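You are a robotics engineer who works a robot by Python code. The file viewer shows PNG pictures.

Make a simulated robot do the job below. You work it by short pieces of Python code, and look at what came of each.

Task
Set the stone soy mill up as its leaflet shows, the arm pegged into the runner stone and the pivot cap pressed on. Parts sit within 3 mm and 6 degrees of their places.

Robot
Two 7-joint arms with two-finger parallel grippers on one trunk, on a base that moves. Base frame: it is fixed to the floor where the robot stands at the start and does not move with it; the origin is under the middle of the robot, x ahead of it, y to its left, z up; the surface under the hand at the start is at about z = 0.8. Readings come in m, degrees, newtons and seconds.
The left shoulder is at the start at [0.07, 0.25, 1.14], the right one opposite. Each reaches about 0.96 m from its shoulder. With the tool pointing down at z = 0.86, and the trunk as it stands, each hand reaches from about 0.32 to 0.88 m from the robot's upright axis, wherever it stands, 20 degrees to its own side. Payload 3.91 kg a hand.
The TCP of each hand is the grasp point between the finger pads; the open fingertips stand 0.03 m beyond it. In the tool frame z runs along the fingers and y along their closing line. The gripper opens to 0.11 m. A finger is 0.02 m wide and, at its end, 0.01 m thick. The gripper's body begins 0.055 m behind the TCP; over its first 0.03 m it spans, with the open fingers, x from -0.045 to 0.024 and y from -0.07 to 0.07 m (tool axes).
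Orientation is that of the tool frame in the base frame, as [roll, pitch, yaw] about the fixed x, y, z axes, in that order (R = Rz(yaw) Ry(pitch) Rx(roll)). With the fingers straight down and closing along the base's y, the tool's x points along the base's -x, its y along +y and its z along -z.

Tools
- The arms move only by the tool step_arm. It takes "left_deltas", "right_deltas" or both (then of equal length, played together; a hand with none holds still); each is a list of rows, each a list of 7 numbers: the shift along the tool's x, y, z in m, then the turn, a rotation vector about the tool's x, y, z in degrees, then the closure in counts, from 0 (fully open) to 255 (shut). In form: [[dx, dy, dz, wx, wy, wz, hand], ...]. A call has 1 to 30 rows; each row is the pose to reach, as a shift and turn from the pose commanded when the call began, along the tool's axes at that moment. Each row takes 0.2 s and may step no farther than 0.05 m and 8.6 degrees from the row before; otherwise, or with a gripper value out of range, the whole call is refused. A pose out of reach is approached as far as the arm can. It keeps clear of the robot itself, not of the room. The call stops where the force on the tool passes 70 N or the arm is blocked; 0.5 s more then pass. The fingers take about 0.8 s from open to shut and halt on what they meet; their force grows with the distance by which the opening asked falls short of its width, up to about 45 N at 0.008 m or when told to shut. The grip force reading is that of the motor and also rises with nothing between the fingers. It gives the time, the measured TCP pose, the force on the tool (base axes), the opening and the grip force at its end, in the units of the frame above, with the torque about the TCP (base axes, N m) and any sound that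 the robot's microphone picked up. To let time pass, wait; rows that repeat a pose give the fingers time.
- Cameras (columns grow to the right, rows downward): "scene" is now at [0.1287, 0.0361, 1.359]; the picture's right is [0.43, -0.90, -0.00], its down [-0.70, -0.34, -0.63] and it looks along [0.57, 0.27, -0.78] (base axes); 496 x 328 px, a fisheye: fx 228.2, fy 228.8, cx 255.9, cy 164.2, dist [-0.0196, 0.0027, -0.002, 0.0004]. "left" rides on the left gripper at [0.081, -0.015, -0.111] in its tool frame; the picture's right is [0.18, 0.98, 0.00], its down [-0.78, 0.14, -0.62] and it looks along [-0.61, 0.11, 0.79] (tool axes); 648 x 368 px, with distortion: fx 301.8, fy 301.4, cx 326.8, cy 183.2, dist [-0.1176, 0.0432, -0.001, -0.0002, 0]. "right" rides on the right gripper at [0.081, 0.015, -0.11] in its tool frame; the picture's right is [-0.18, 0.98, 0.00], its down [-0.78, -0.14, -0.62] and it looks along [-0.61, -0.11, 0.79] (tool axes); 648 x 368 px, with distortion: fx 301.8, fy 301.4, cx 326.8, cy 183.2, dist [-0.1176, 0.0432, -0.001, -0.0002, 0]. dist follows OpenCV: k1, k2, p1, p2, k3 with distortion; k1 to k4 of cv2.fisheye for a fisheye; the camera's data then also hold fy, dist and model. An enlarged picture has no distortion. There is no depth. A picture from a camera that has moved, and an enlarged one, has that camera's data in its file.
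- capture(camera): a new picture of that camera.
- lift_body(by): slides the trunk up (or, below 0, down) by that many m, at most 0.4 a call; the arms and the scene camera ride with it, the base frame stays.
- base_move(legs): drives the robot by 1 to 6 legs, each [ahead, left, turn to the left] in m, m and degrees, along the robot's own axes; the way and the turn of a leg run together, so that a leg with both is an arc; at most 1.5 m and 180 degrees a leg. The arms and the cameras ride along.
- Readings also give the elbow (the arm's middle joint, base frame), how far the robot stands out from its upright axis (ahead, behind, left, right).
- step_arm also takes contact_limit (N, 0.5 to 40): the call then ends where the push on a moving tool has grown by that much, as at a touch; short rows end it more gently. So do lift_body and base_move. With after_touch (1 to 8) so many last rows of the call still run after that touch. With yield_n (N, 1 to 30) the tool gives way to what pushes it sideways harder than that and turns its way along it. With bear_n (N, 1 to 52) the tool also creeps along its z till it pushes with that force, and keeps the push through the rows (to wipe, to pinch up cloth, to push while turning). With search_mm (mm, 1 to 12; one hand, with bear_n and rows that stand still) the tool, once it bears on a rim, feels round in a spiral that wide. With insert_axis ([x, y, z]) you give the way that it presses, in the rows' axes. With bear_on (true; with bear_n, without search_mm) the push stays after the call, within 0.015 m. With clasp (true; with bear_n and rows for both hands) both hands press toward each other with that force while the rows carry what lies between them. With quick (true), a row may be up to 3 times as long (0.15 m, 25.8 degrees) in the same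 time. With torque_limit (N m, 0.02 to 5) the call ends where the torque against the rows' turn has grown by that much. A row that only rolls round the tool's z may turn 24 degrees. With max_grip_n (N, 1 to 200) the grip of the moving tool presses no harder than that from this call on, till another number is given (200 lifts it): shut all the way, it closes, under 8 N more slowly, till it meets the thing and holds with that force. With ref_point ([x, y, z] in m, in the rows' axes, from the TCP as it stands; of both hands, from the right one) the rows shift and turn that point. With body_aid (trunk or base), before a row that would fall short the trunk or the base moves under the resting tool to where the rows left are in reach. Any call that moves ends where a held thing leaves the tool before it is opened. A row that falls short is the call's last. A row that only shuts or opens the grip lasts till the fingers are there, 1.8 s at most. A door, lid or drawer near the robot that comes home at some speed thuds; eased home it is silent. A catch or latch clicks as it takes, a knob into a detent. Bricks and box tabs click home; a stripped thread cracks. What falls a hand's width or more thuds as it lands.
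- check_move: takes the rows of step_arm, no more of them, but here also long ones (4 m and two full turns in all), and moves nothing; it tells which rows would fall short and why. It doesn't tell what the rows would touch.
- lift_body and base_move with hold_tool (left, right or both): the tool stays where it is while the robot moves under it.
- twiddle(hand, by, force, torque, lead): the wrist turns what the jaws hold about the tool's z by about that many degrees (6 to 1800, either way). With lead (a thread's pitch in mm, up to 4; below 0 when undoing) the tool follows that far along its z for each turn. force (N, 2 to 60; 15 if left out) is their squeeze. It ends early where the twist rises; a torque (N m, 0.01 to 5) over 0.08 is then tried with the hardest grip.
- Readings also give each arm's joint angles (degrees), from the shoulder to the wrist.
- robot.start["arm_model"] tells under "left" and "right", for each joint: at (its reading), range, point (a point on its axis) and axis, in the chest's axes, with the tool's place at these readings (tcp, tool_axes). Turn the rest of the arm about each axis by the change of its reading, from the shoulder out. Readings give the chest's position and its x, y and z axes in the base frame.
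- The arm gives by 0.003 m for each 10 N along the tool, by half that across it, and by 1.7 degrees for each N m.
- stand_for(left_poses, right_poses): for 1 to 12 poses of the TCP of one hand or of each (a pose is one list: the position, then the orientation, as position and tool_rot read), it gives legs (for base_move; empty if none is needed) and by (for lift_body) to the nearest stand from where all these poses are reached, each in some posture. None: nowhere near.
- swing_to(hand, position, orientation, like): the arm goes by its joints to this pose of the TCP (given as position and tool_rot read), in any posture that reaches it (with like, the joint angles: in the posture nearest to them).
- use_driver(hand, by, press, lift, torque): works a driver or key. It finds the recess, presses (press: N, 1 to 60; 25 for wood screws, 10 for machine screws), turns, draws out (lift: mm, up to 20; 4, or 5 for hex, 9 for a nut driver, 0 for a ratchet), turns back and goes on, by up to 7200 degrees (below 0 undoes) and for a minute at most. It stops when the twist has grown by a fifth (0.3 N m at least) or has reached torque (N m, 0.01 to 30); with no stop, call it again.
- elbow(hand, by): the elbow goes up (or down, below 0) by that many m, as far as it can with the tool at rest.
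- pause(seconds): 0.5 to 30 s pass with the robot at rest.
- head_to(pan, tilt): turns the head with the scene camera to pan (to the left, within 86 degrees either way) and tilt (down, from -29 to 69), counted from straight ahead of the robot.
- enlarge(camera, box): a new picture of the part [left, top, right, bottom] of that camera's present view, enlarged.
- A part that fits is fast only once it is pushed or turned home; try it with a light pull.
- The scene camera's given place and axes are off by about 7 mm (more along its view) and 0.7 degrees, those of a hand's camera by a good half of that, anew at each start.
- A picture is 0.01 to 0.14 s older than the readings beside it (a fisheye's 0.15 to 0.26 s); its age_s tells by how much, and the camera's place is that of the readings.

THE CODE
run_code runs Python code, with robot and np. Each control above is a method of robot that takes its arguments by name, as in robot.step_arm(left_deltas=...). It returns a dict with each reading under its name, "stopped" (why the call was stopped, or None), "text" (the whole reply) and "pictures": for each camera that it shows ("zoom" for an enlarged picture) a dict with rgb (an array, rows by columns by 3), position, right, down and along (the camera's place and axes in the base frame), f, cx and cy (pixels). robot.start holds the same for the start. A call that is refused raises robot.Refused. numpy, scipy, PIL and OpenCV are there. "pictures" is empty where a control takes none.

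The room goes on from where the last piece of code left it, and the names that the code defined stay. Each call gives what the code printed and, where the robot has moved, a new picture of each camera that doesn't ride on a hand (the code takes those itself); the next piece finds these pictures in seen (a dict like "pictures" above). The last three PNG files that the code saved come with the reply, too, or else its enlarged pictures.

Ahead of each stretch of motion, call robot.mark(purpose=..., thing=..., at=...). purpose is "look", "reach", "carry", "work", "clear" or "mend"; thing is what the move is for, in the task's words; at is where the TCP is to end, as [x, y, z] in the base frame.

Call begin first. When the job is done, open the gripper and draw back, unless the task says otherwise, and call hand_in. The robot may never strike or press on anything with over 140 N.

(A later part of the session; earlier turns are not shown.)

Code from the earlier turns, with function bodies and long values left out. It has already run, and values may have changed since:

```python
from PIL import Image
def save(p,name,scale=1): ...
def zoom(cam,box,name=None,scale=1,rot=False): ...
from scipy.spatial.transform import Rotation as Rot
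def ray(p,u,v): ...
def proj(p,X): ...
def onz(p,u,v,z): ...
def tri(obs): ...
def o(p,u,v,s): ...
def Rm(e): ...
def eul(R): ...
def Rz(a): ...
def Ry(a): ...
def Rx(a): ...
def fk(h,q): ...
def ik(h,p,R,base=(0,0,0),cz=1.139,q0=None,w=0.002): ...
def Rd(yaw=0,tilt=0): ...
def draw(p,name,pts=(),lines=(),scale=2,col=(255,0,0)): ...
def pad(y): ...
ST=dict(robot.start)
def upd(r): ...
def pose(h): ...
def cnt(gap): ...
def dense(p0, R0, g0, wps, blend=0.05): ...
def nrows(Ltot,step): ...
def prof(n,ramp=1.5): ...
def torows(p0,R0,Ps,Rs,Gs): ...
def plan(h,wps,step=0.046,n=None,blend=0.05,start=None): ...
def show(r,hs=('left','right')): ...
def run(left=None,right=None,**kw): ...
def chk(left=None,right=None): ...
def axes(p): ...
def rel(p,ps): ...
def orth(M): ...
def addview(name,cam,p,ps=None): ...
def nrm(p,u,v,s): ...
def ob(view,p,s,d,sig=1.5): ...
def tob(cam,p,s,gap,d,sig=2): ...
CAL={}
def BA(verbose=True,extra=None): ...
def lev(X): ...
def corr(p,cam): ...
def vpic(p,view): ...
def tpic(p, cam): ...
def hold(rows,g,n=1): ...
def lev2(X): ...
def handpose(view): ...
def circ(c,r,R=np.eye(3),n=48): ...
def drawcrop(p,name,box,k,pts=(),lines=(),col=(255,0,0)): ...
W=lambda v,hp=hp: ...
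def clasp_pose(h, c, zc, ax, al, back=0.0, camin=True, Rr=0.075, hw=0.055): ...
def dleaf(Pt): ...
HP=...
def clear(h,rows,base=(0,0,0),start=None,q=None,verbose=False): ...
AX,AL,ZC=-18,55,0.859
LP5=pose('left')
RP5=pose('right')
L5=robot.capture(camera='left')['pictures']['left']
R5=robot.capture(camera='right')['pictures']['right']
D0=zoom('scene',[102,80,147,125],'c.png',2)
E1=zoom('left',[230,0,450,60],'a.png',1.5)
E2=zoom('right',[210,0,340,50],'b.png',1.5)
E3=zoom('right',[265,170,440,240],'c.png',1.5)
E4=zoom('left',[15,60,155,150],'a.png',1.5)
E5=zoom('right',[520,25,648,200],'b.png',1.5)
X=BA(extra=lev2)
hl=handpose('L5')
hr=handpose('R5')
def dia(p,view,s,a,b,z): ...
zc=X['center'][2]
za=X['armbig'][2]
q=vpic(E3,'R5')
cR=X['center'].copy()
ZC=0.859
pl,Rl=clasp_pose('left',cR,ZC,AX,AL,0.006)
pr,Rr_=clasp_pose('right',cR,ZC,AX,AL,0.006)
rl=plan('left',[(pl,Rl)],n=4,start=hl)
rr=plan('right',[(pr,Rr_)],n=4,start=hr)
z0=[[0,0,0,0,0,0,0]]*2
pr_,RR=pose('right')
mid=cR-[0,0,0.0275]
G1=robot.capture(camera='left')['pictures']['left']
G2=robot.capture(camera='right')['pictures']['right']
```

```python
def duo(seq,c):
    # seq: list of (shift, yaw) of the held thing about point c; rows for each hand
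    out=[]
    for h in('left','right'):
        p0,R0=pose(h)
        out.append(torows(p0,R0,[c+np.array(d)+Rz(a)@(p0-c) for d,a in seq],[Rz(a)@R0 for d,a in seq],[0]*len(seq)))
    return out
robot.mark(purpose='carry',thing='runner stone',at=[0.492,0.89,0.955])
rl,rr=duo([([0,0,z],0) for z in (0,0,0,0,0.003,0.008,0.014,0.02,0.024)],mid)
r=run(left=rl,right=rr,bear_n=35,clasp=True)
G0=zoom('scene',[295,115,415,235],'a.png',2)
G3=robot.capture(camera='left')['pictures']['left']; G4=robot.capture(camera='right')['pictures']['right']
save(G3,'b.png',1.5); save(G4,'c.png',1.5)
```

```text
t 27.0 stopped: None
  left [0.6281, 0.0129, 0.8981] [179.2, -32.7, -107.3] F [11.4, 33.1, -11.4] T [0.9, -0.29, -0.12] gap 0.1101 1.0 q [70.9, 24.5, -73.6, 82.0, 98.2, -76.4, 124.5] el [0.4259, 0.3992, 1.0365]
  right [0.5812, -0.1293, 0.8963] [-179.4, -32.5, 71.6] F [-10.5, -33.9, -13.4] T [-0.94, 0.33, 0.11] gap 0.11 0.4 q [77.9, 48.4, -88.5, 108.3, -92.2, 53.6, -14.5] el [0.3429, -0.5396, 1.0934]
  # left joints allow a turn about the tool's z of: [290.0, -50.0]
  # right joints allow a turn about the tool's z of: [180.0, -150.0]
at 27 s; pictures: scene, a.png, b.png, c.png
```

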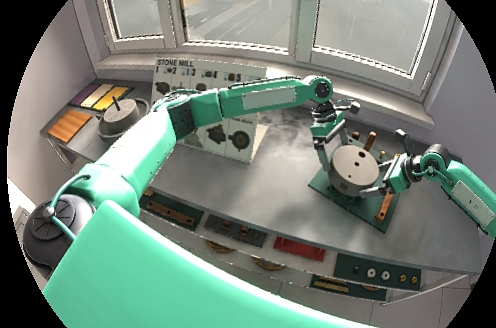

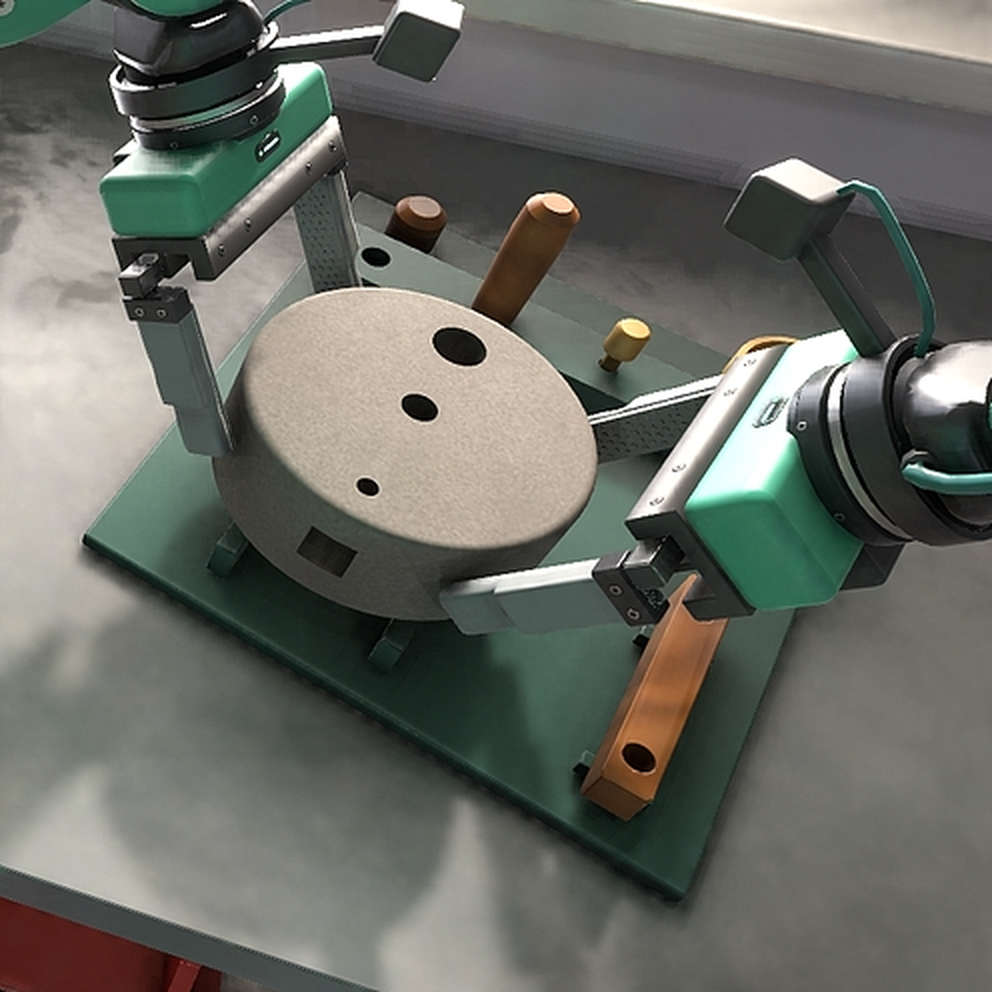

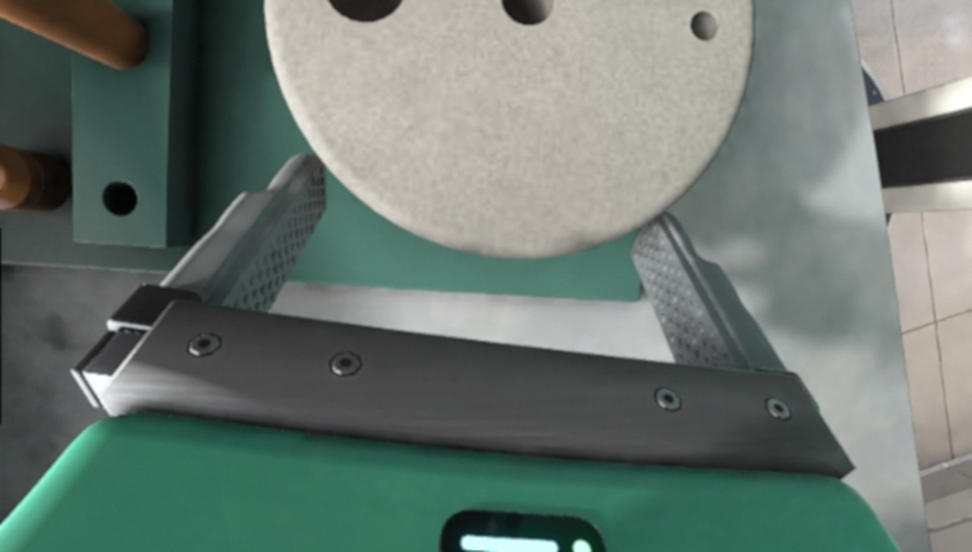

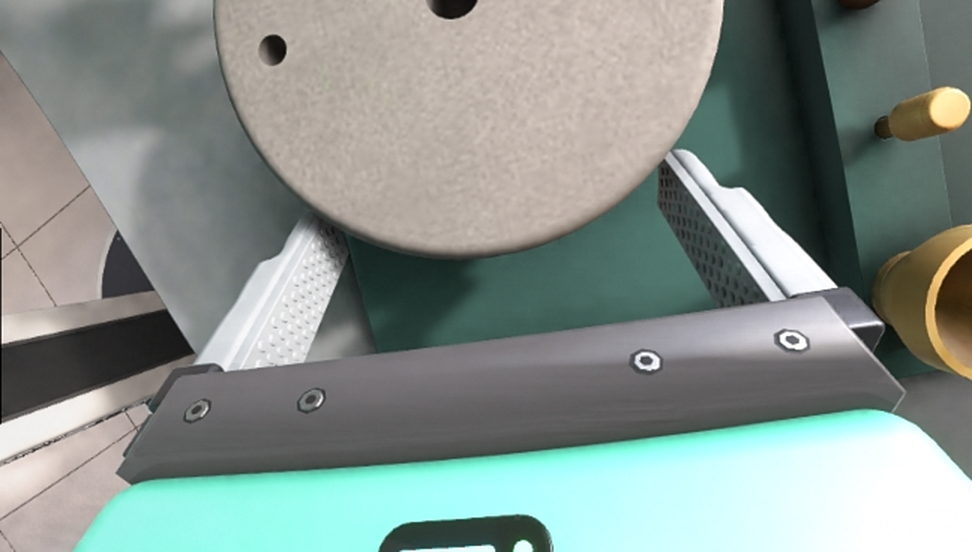

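```python
pl_,RL_=pose('left'); pr_,RR=pose('right'); mid=(pl_+pr_)/2; print(mid)
def seqpath(wps,n,blend=0.04):
    t,Pp,Rr,G=dense(np.zeros(3),np.eye(3),0,[(w[0],Rz(w[1]),0) for w in wps],blend)
    ss=prof(n)*t[-1]; Ps=np.stack([np.interp(ss,t,Pp[:,k]) for k in range(3)],-1)
    ya=np.interp(ss,t,Rr.as_euler('xyz',degrees=True)[:,2]); return list(zip(Ps,ya))
HD=9; TURN=19.4-HD
seq=seqpath([([0,0,0.05],0),([-0.065,0.01,0.165],TURN)],8)
rl,rr=duo(seq,mid)
cl,ql=clear('left',rl); cr,qr=clear('right',rr); print(cl,ql,cr,qr); chk(left=rl,right=rr)
cs=mid+seq[-1][0]
BASE=np.array([-0.065,0.675,HD])
for s in np.linspace(0,1,11):
    b=BASE*s; T=lambda Pt:(Rz(b[2])@np.atleast_2d(Pt).T).T+[b[0],b[1],0]
    res=[]
    for h,q in(('left',ql),('right',qr)):
        p0,R0=pose(h); p=cs+Rz(TURN)@(p0-mid); R=Rz(TURN)@R0; el=fk(h,q)[2][3]+[0,0,1.139]; w=p-0.19*R[:,2]
        res+=[dleaf(T(p+HP@R.T)).min(),dleaf(T(el+np.linspace(0,1,10)[:,None]*(w-el))).min()-0.06]
    res.append(dleaf(T(circ([cs[0],cs[1],1.008],0.075))).min())
    print(b,T(cs)[0],np.round(res,3))
```

```text
[ 0.6047 -0.0582  0.8972]
[0.1365 0.0503] [ 83.  32. -68. 101. 103. -81. 152.] [0.3423 0.4443] [ 92.  49. -80. 113. -73.  70. -19.]
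every row is in reach
[-0.  0.  0.] [ 0.5396 -0.0482  1.0622] [0.173 0.159 0.376 0.484 0.252]
[-0.0065  0.0675  0.9   ] [0.5338 0.0278 1.0622] [0.119 0.152 0.301 0.418 0.184]
[-0.013  0.135  1.8  ] [0.5279 0.1038 1.0622] [0.082 0.149 0.229 0.356 0.123]
[-0.0195  0.2025  2.7   ] [0.5218 0.1798 1.0622] [0.073 0.149 0.161 0.298 0.078]
[-0.026  0.27   3.6  ] [0.5156 0.2558 1.0622] [0.07  0.15  0.107 0.249 0.062]
[-0.0325  0.3375  4.5   ] [0.5093 0.3318 1.0622] [0.069 0.15  0.088 0.212 0.06 ]
[-0.039  0.405  5.4  ] [0.5028 0.4078 1.0622] [0.069 0.151 0.085 0.193 0.059]
[-0.0455  0.4725  6.3   ] [0.4962 0.4838 1.0622] [0.068 0.152 0.083 0.189 0.057]
[-0.052  0.54   7.2  ] [0.4894 0.5598 1.0622] [0.067 0.164 0.08  0.185 0.056]
[-0.0585  0.6075  8.1   ] [0.4826 0.6358 1.0622] [0.073 0.199 0.078 0.182 0.054]
[-0.065  0.675  9.   ] [0.4755 0.7118 1.0622] [0.117 0.25  0.076 0.179 0.061]
at 27 s; pictures: scene
```

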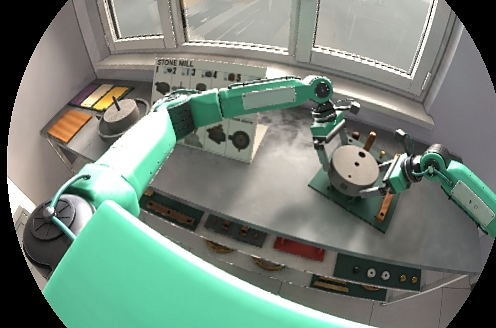

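```python
r=run(left=rl,right=rr,bear_n=35,clasp=True)
G3=robot.capture(camera='left')['pictures']['left']; G4=robot.capture(camera='right')['pictures']['right']
save(G3,'b.png',1.5); save(G4,'c.png',1.5)
```

```text
t 29.1 stopped: None
  left [0.5481, 0.0259, 1.0628] [179.6, -32.6, -96.8] F [6.1, 34.8, -10.7] T [0.89, -0.21, 0.1] gap 0.1102 1.5 q [80.7, 32.2, -66.4, 104.1, 101.1, -80.6, 154.0] el [0.4169, 0.4474, 1.1015]
  right [0.5293, -0.1227, 1.0606] [179.9, -32.4, 82.5] F [-7.1, -33.7, -12.7] T [-0.99, 0.25, 0.29] gap 0.11 0.0 q [89.7, 50.3, -77.8, 115.5, -75.8, 69.7, -17.8] el [0.3417, -0.5453, 1.1542]
  # left joints allow a turn about the tool's z of: [320.0, -20.0]
  # right joints allow a turn about the tool's z of: [190.0, -150.0]
at 29 s; pictures: scene, b.png, c.png
```

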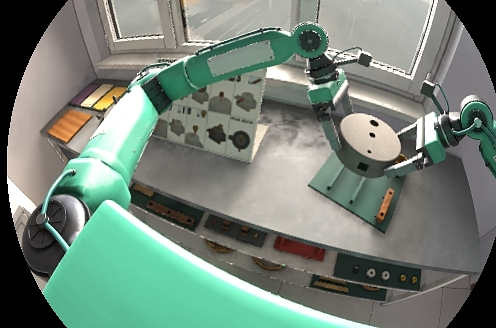

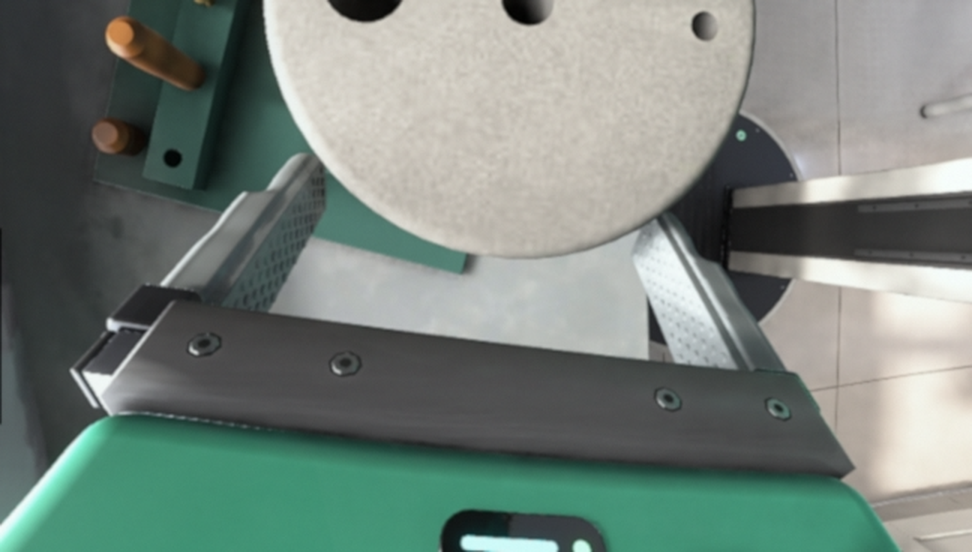

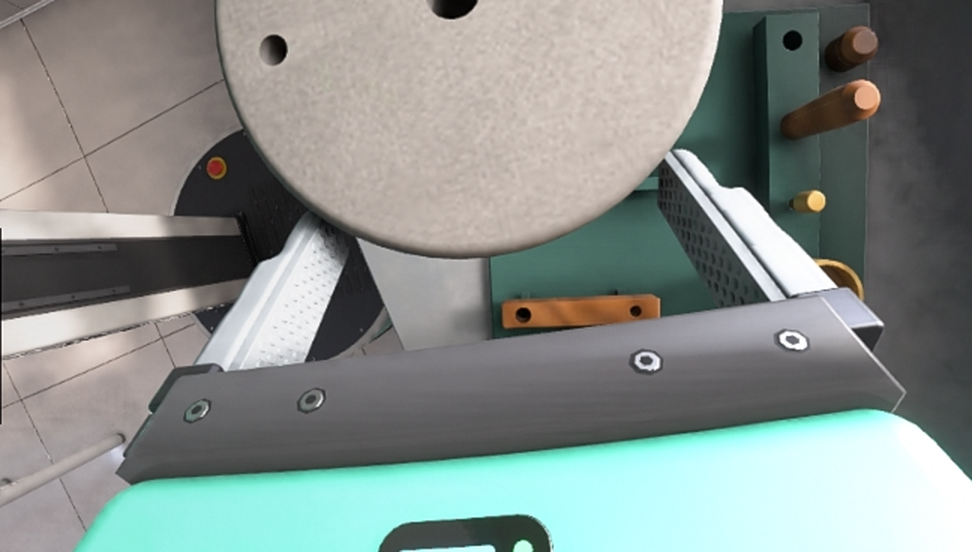

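```python
q=corr(G3,'left')
for uv in [(925,112),(880,535),(972,510),(800,365),(972,280),(700,355),(972,400)]: print(uv,onz(*o(q,*uv,1.5),0.0))
q=corr(G4,'right'); print(onz(*o(q,122,440,1.5),0.0),[onz(*o(q,*uv,1.5),0.2) for uv in [(175,215),(240,131),(385,305),(330,357)]])
zoom('left',[500,0,648,368],'a.png',1.5); zoom('scene',[0,130,130,260],'b.png',1.5)
```

```text
(925, 112) [-0.9101 -0.3953  0.    ]
(880, 535) [-0.9452  1.02    0.    ]
(972, 510) [-1.2901  0.9409  0.    ]
(800, 365) [-0.5436  0.4025  0.    ]
(972, 280) [-1.1643  0.1275  0.    ]
(700, 355) [-0.1922  0.3625  0.    ]
(972, 400) [-1.2316  0.5399  0.    ]
[-0.9086 -0.4004  0.    ] [array([-0.2831,  0.1623,  0.2   ]), array([-0.0485,  0.2966,  0.2   ]), array([ 0.1736, -0.1915,  0.2   ]), array([ 0.0031, -0.2756,  0.2   ])]
at 29 s; pictures: a.png, b.png
```

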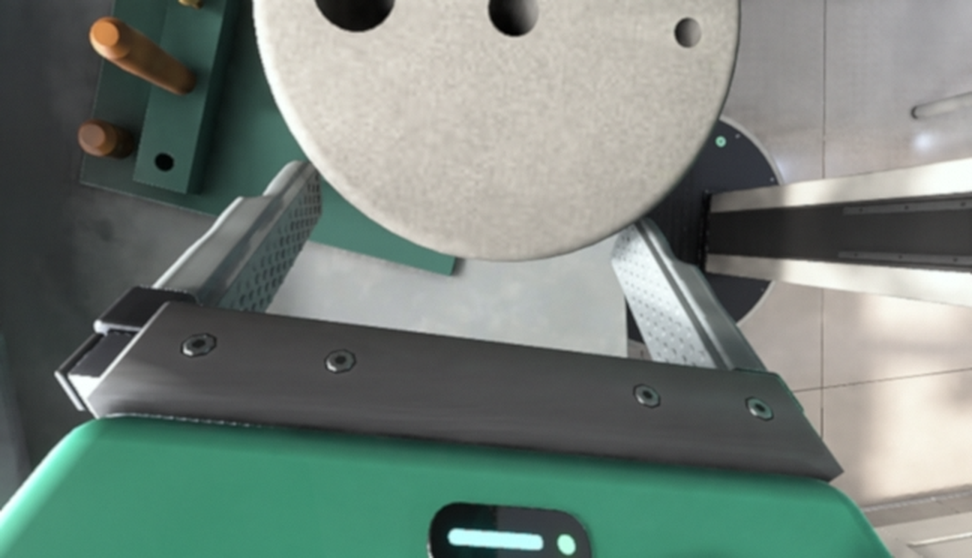

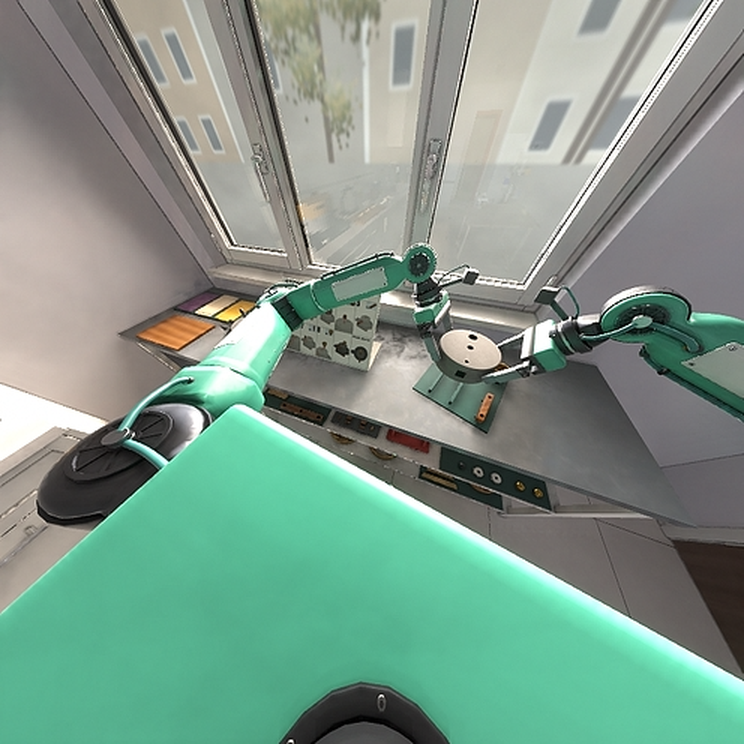

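```python
Wd=zoom('scene',[0,150,90,290],'a.png',2); print({k:v for k,v in Wd.items() if k!='rgb'})
S2=robot.capture(camera='scene')['pictures']['scene']
Image.fromarray(S2['rgb']).crop((0,100,130,328)).resize((650,1140),Image.LANCZOS).save('b.png')
```

```text
{'position': array([0.1317, 0.0345, 1.3698]), 'right': array([ 0.4333, -0.9012, -0.0032]), 'down': array([-0.7012, -0.3349, -0.6294]), 'along': array([ 0.5662,  0.275 , -0.777 ]), 'f': 115.6, 'cx': 247.8, 'cy': 247.8, 'age_s': 0.212}
at 29 s; pictures: a.png, b.png
```

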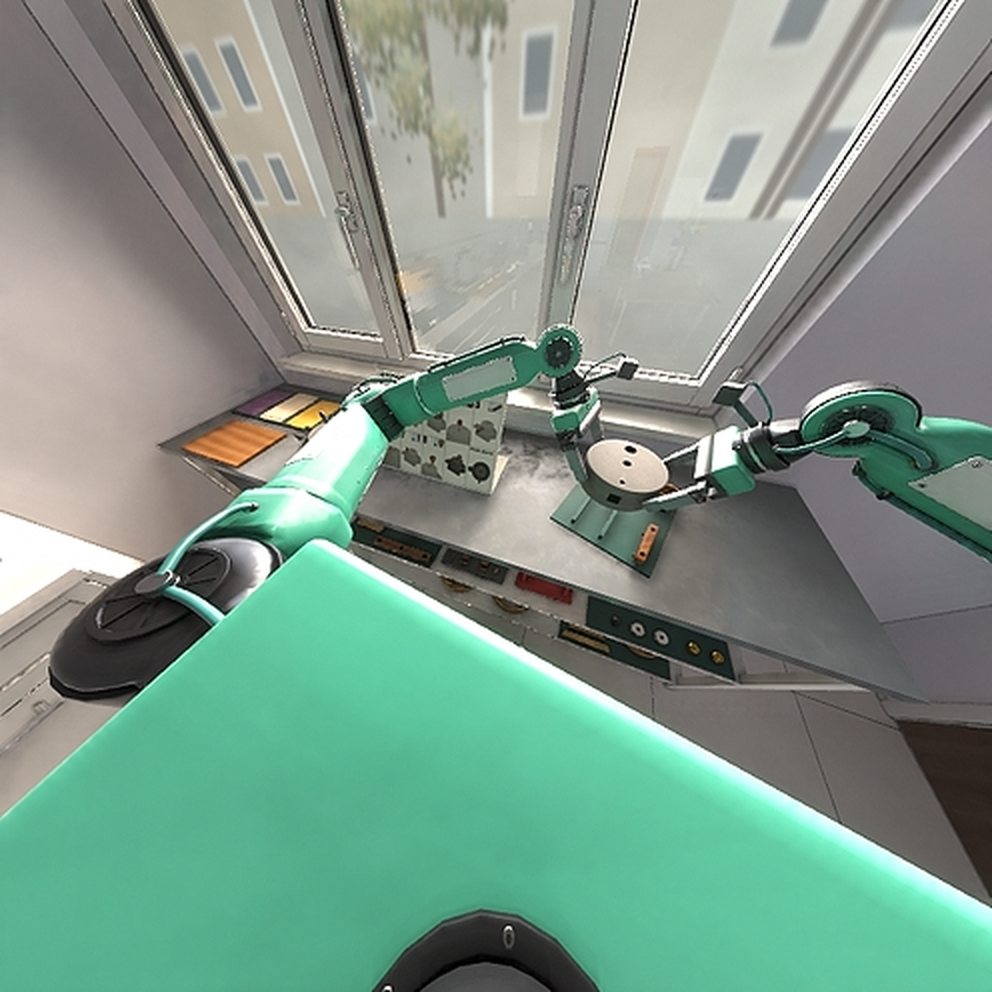

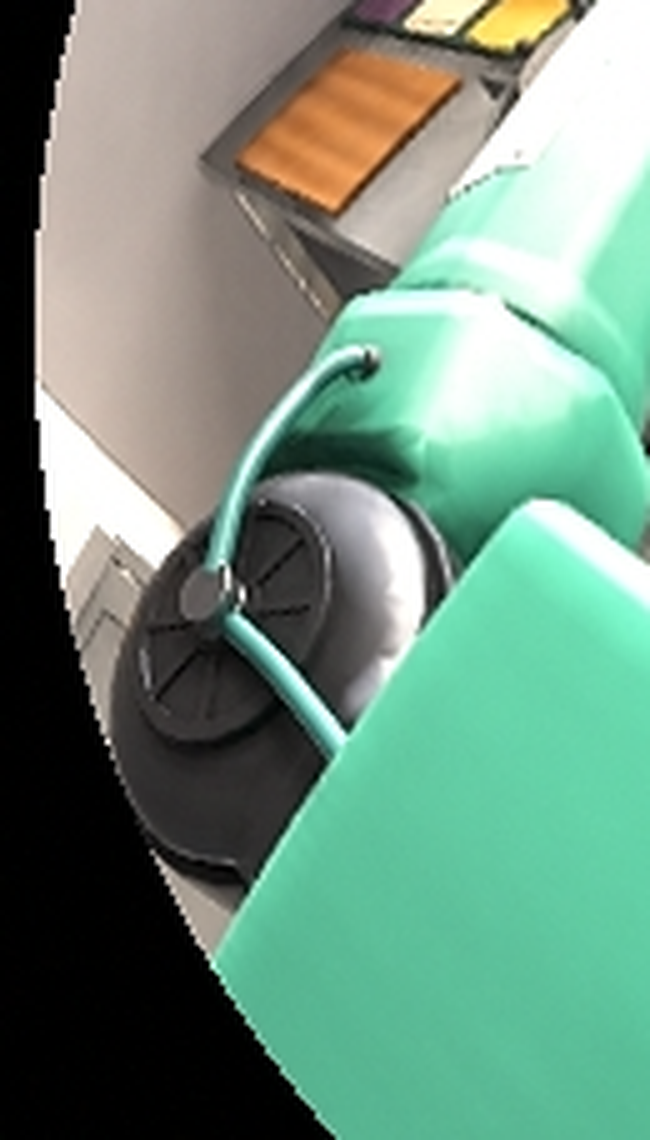

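```python
q=corr(Wd,'scene')
for n,uv in dict(corner=(75,569),edge=(0,615),right=(145,563),right0=(0,512),bot=(0,755),bot2=(60,700)).items():
    print(n,[onz(*o(q,*uv,2),z) for z in (0.0,0.3,0.55,0.8)])
```

```text
corner [array([-0.478 ,  2.5686,  0.    ]), array([-0.3431,  2.0113,  0.3   ]), array([-0.2306,  1.5469,  0.55  ]), array([-0.1182,  1.0825,  0.8   ])]
edge [array([-0.7537,  2.5564,  0.    ]), array([-0.5582,  2.0018,  0.3   ]), array([-0.3952,  1.5397,  0.55  ]), array([-0.2323,  1.0775,  0.8   ])]
right [array([-0.2755,  2.2366,  0.    ]), array([-0.1851,  1.7523,  0.3   ]), array([-0.1097,  1.3487,  0.55  ]), array([-0.0344,  0.9451,  0.8   ])]
right0 [array([-0.5442,  3.6788,  0.    ]), array([-0.3947,  2.8775,  0.3   ]), array([-0.2701,  2.2098,  0.55  ]), array([-0.1456,  1.5421,  0.8   ])]
bot [array([-0.9105,  1.7163,  0.    ]), array([-0.6805,  1.3463,  0.3   ]), array([-0.4889,  1.038 ,  0.55  ]), array([-0.2972,  0.7297,  0.8   ])]
bot2 [array([-0.7445,  1.7497,  0.    ]), array([-0.551 ,  1.3724,  0.3   ]), array([-0.3898,  1.058 ,  0.55  ]), array([-0.2285,  0.7436,  0.8   ])]
at 29 s; pictures: none, as the robot has not moved
```

```python
r=upd(robot.base_move(legs=[[-0.025,0.68,9]])); show(r); print(r['robot x, y, heading'],r['chest position'])
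LP6=pose('left'); RP6=pose('right')
L6=robot.capture(camera='left')['pictures']['left']; R6=robot.capture(camera='right')['pictures']['right']
save(L6,'a.png',1.5); save(R6,'b.png',1.5)
H0=zoom('scene',[270,80,420,230],'c.png',2)
```

```text
t 51.8 stopped: stopped in leg 1: the robot was blocked (the scanner: something stands in the base's way); the commanded pose is now the measured one
  left [0.4669, 0.7374, 1.0635] [179.4, -32.7, -88.1] F [1.2, 33.9, -12.0] T [0.99, -0.19, 0.0] gap 0.1102 1.0 q [80.6, 32.2, -66.4, 104.1, 101.2, -80.5, 154.0] el [0.2748, 1.1328, 1.1021]
  right [0.4717, 0.5875, 1.0619] [-179.9, -32.4, 91.1] F [-2.5, -34.1, -13.0] T [-0.97, 0.18, 0.25] gap 0.11 0.0 q [89.7, 50.3, -77.8, 115.4, -75.6, 69.8, -17.9] el [0.3482, 0.1404, 1.1542]
  # stops so far: 1
  # stopped in leg 1: the robot was blocked (the scanner: something stands in the base's way); the commanded pose is now the measured one
[-0.0697, 0.6271, 8.7] [-0.0641, 0.6293, 1.1509]
at 52 s; pictures: scene, a.png, b.png, c.png
```

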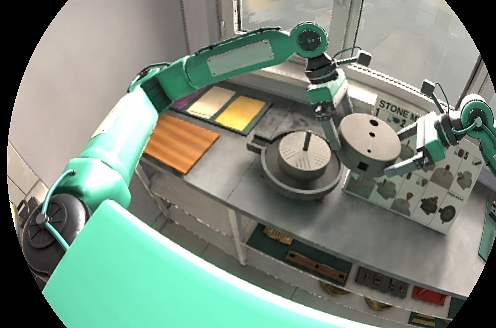

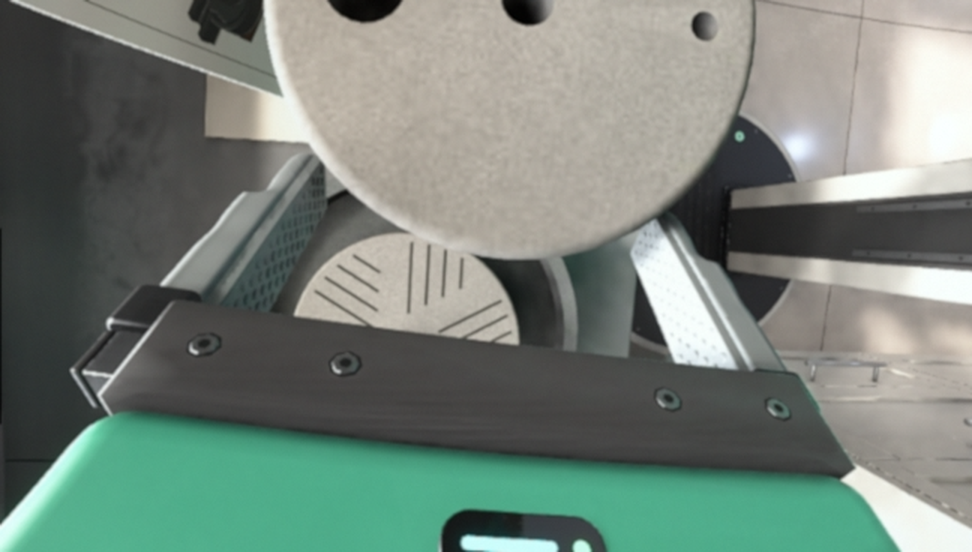

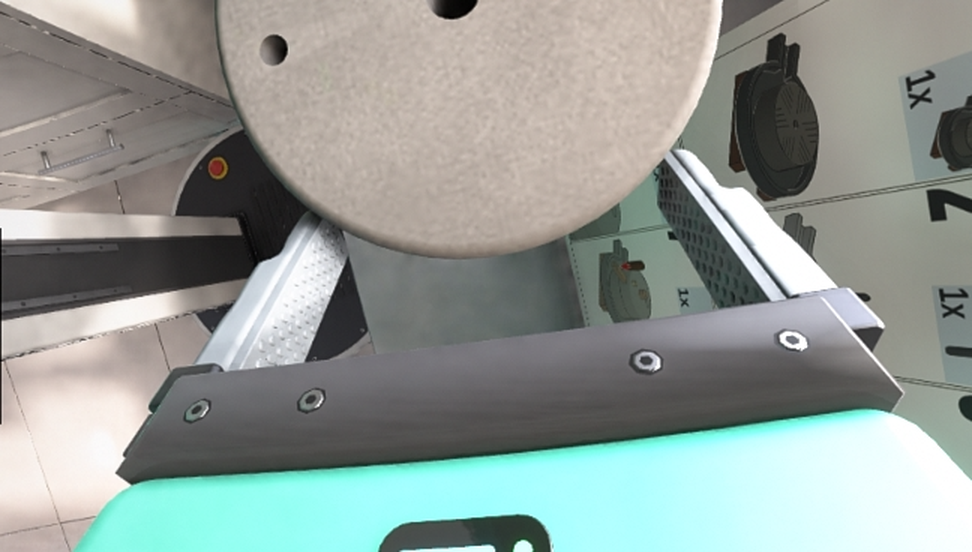

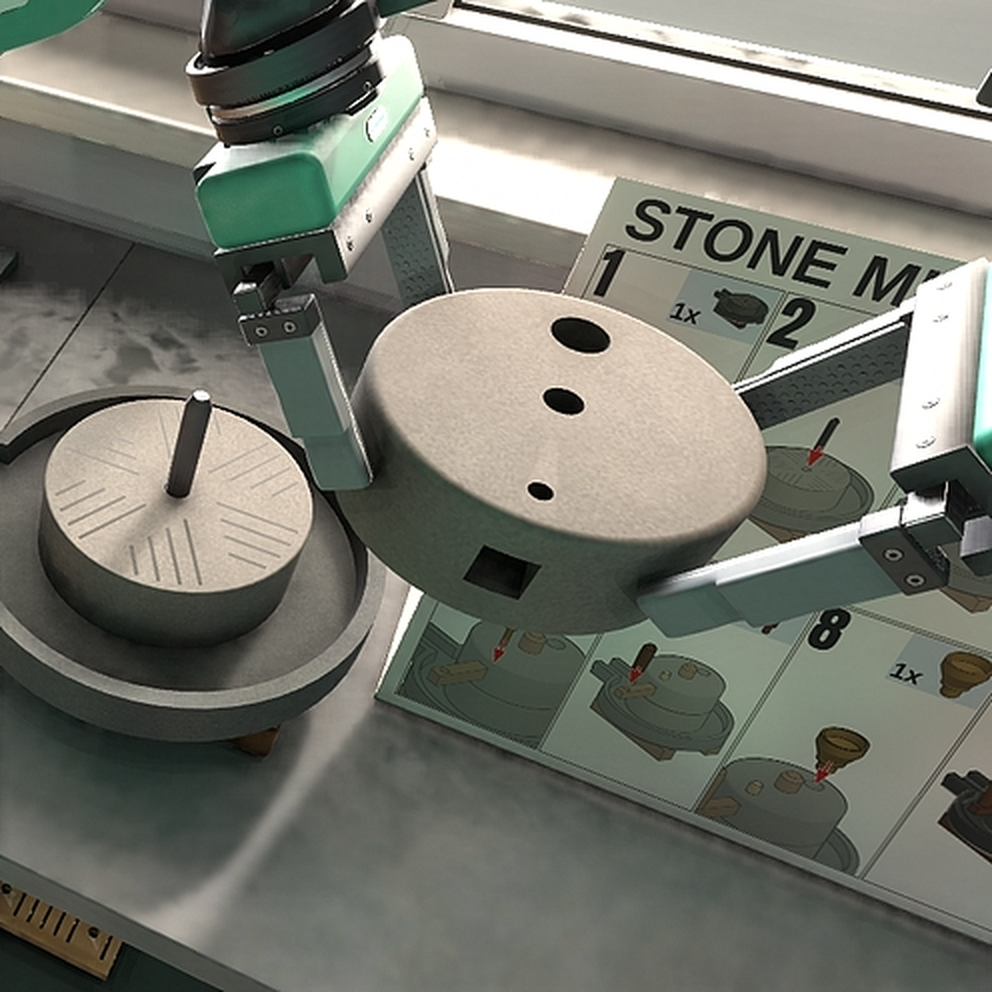

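```python
H1=zoom('scene',[275,122,335,182],'a.png',2); H2=zoom('scene',[338,112,402,176],'b.png',2); H3=zoom('left',[190,145,355,235],'c.png',1.5)
```

```text
at 52 s; pictures: a.png, b.png, c.png
```

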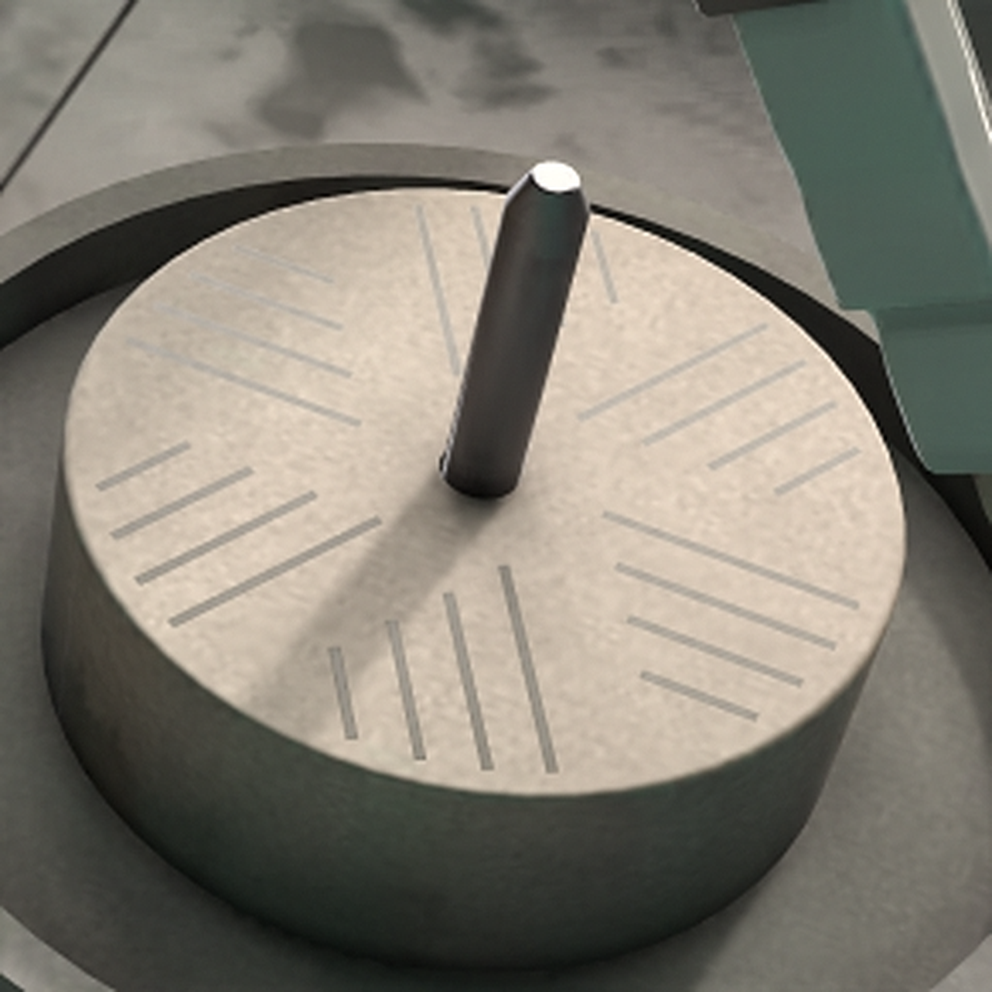

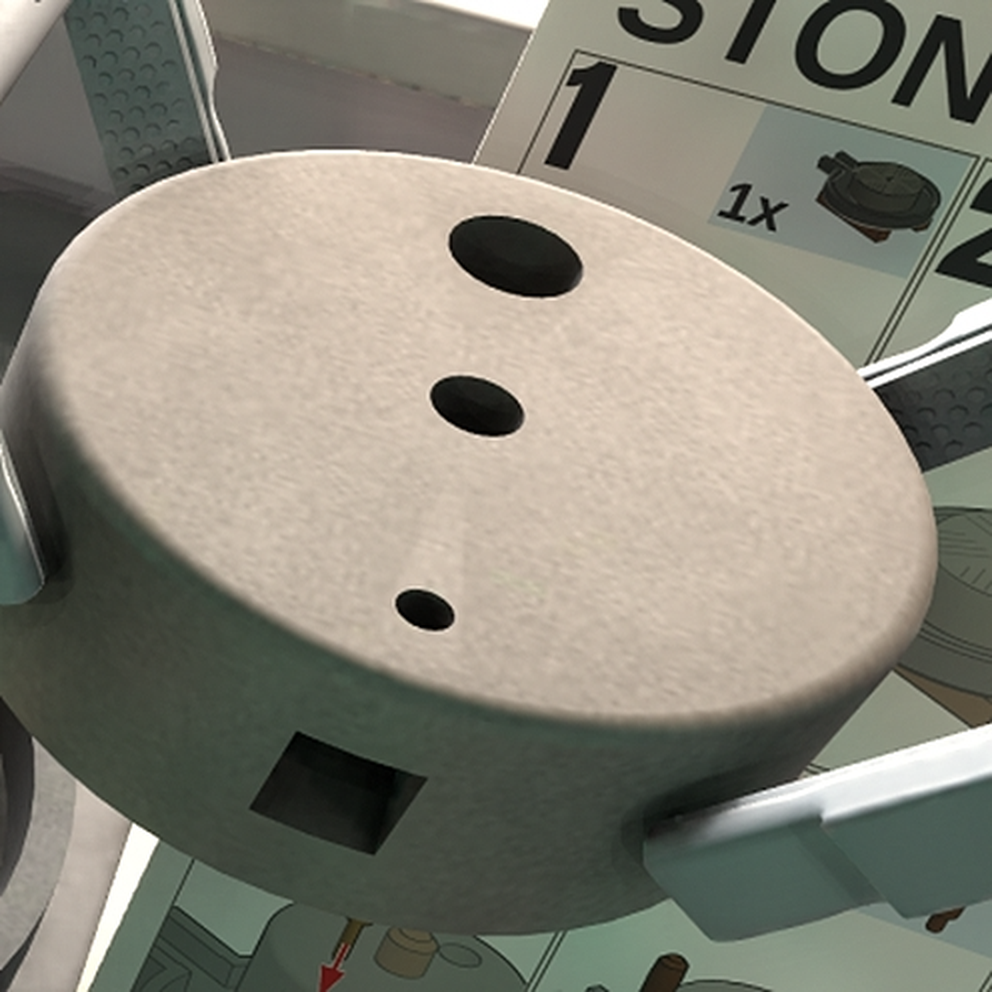

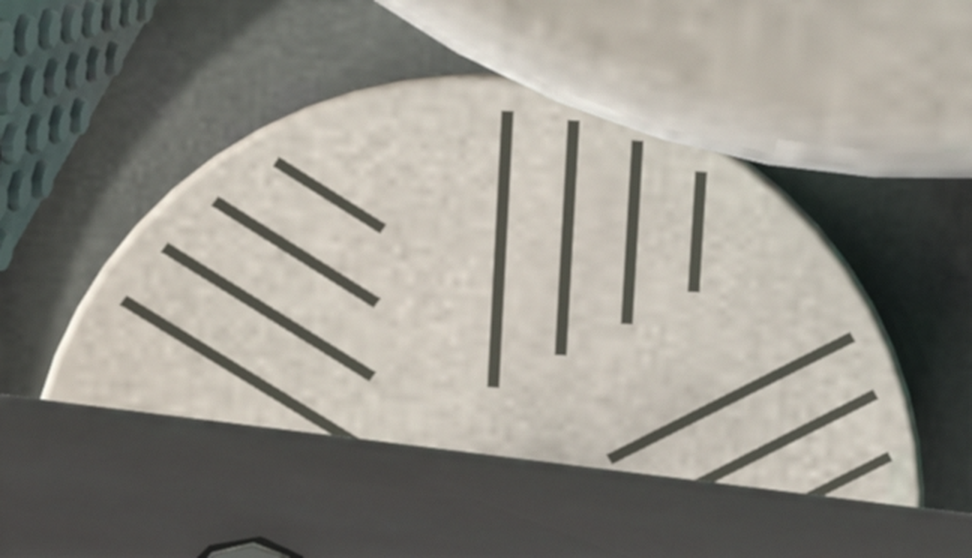

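```python
H4=zoom('left',[215,0,485,40],'a.png',1.5); H5=zoom('right',[165,0,400,50],'b.png',1.5)
```

```text
at 52 s; pictures: a.png, b.png
```

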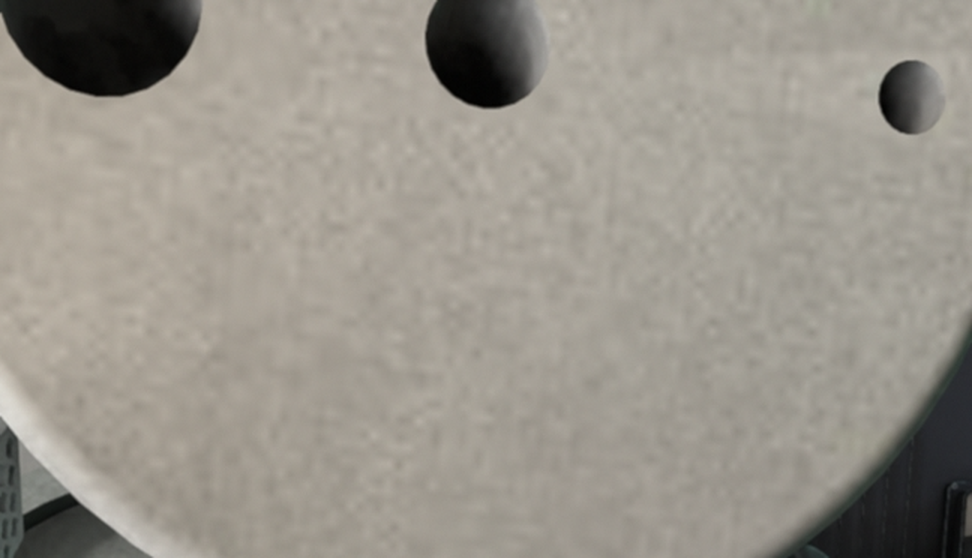

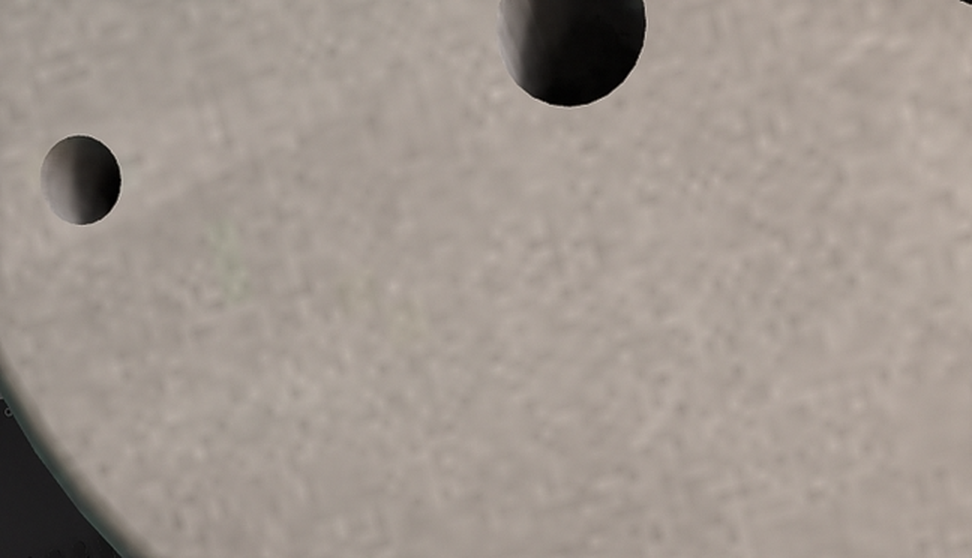

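```python
Xold=dict(CAL['X'])
addview('L6','left',L6,LP6); addview('R6','right',R6,RP6); addview('S6','scene',H1)
ob('S6',H1,2,dict(Bg4i=(604,513),Bg4o=(858,606),Bg3i=(504,566),Bg3o=(553,772),Bg5o=(767,325)))
ob('L6',H3,1.5,dict(Bg4i=(493,386),Bg4o=(507,111),Bg3i=(610,459),Bg3o=(852,338),Bg5o=(123,300)))
ob('S6',H2,2,dict(Bc=(477,406),Bp=(425,609.5),Bf=(515.5,256.5)))
ob('L6',H4,1.5,dict(Bc=(487.5,43),Bp=(912,97)),2); ob('L6',H4,1.5,dict(Bf=(101,-3)),5)
ob('R6',H5,1.5,dict(Bp=(81,180)),2); ob('R6',H5,1.5,dict(Bc=(572,26)),3)
def lev3(X): return lev2(X)+[(X[k][2]-X['bed'][2])/0.0008 for k in X if k[:2]=='Bg']
X=BA(verbose=False,extra=lev3)
for c_ in CAL['C']: print(c_,CAL['C'][c_][0],np.degrees(Rot.from_matrix(CAL['C'][c_][1]).as_rotvec()))
for k in('g4i','g4o','g3i','g5o'): print(k,X['B'+k],X['B'+k]-X[k])
print(X['Bc'],X['Bp'],X['Bf']); d=X['Bf']-X['Bp']; print('runner yaw',np.degrees(np.arctan2(d[1],d[0])))
q=vpic(H1,'S6'); zb=X['Bg4i'][2]
gp={k:onz(*o(q,*uv,2),zb) for k,uv in dict(g1i=(360,423),g1o=(128,343),g2i=(381,520),g2o=(171,624),g4i=(604,513),g4o=(858,606),g5i=(580,417),g5o=(767,325)).items()}
cB=(gp['g1i']+gp['g4i']+gp['g2i']+gp['g5i']+gp['g1o']+gp['g4o']+gp['g2o']+gp['g5o'])/8; print('bed',cB,'pintop',onz(*o(q,555,177,2),zb+0.072))
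d=gp['g1o']-gp['g4o']; print(np.degrees(np.arctan2(d[1],d[0])))
hl=handpose('L6'); hr=handpose('R6'); print(hl[0],hr[0],(hl[0]+hr[0])/2)
q=vpic(H2,'S6'); drawcrop(q,'a.png',(0,0,496,496),2,lines=[circ(X['Bc']-[0,0,0.002],0.0748),circ(X['Bc']-[0,0,0.053],0.0748)])
```

```text
left [0.001  0.0017 0.005 ] [ 0.0663 -0.0616  0.0719]
right [-0.0019  0.0024  0.0065] [0.0982 0.1658 0.0096]
scene [0.0029 0.0005 0.0055] [ 0.3948  0.1334 -0.1729]
g4i [0.4952 0.7879 0.9047] [ 0.0004 -0.0002  0.0005]
g4o [0.5003 0.7422 0.9046] [ 0.0008 -0.0002  0.    ]
g3i [0.4739 0.7971 0.9046] [ 0.0004 -0.0003  0.0001]
g5o [0.5563 0.7834 0.9043] [ 0.0007 -0.     -0.0004]
[0.4699 0.6616 1.065 ] [0.415  0.6556 1.0652] [0.5158 0.6666 1.0648]
runner yaw 6.243784364455573
bed [0.4927 0.8109 0.9047] pintop [0.4904 0.81   0.9767]
96.50669885058211
[0.4678 0.737  1.0634] [0.4716 0.5868 1.0613] [0.4697 0.6619 1.0624]
at 52 s; pictures: a.png
```

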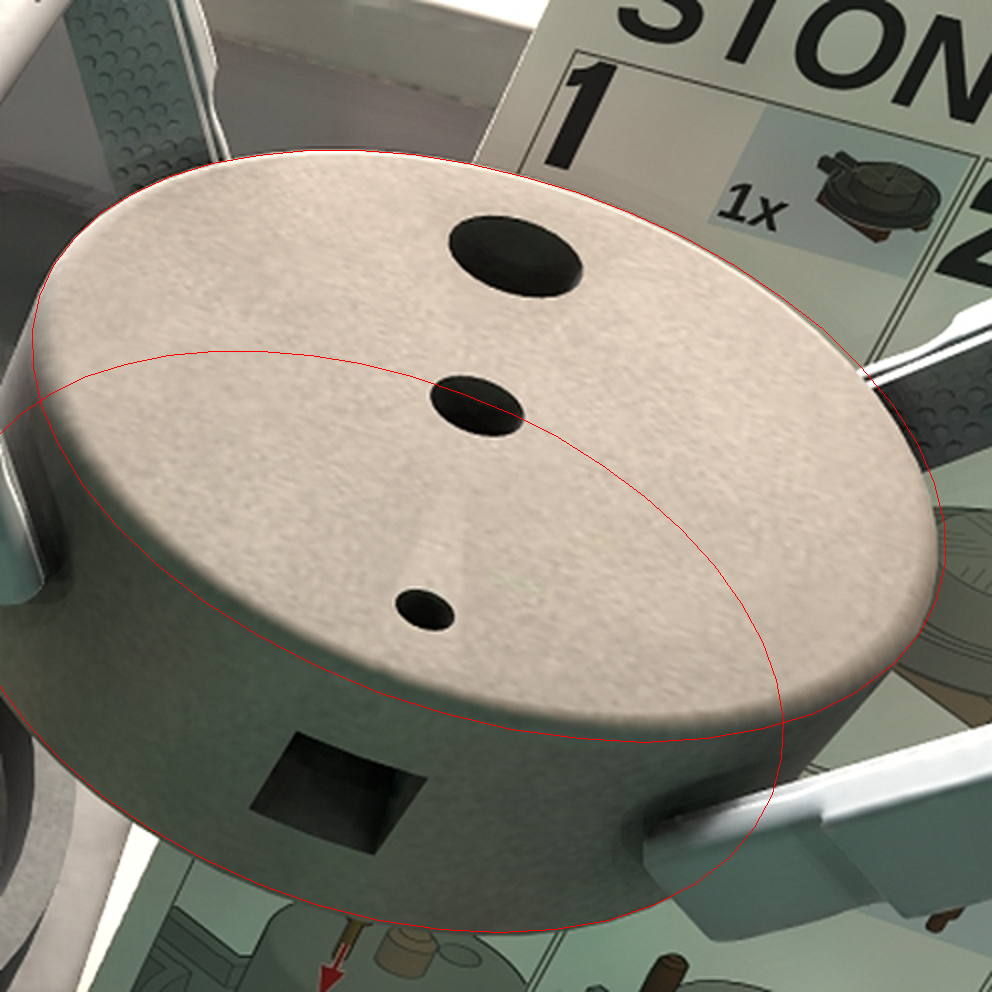

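```python
print(tri([o(corr(D0,'scene'),312,400,2),o(vpic(H1,'S6'),555,177,2)]))
BASEP=tuple(ST['robot x, y, heading'])
PIN=np.array([0.4917,0.8106]); c=X['Bc']; d=PIN-c[:2]
full=seqpath([([d[0],d[1],0],0),([d[0],d[1],-0.106],0)],10,blend=0.02)
rl,rr=duo(full,c); print(clear('left',rl,BASEP),clear('right',rr,BASEP)); chk(left=rl,right=rr)
seq=seqpath([([d[0],d[1],-0.005],0),([d[0],d[1],-0.024],0)],8,blend=0.02)
rl,rr=duo(seq,c)
r=run(left=rl,right=rr,bear_n=35,clasp=True)
LP7=pose('left'); RP7=pose('right'); print((LP7[0]+RP7[0])/2)
J1=zoom('scene',[275,105,355,185],'a.png',2); J2=zoom('left',[215,0,485,235],'b.png',1.5)
```

```text
(array([0.4914, 0.8103, 0.975 ]), [0.0006, 0.0006])
(array([0.0975, 0.23  ]), array([ 70.,  46., -66.,  97., 103., -80., 130.])) (array([0.0258, 0.1025]), array([ 84.,  28., -86., 100., -88.,  60., -12.]))
every row is in reach
t 53.9 stopped: None
  left [0.4885, 0.8842, 1.0369] [179.2, -35.1, -88.5] F [0.9, 0.1, 0.9] T [0.01, 0.04, -0.01] gap 0.1098 0.1 q [74.1, 45.9, -61.1, 98.4, 107.3, -84.8, 134.0] el [0.198, 1.2033, 1.0826]
  right [0.4918, 0.7388, 1.0492] [179.4, -34.9, 91.4] F [0.2, 0.8, -0.5] T [-0.01, -0.01, 0.01] gap 0.1099 0.1 q [89.0, 29.3, -80.3, 102.8, -84.0, 64.6, -9.9] el [0.4168, 0.2694, 1.1502]
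  # left joints allow a turn about the tool's z of: [300.0, -40.0]
  # right joints allow a turn about the tool's z of: [180.0, -160.0]
  # stops so far: 1
[0.4901 0.8115 1.0431]
at 54 s; pictures: scene, a.png, b.png
```

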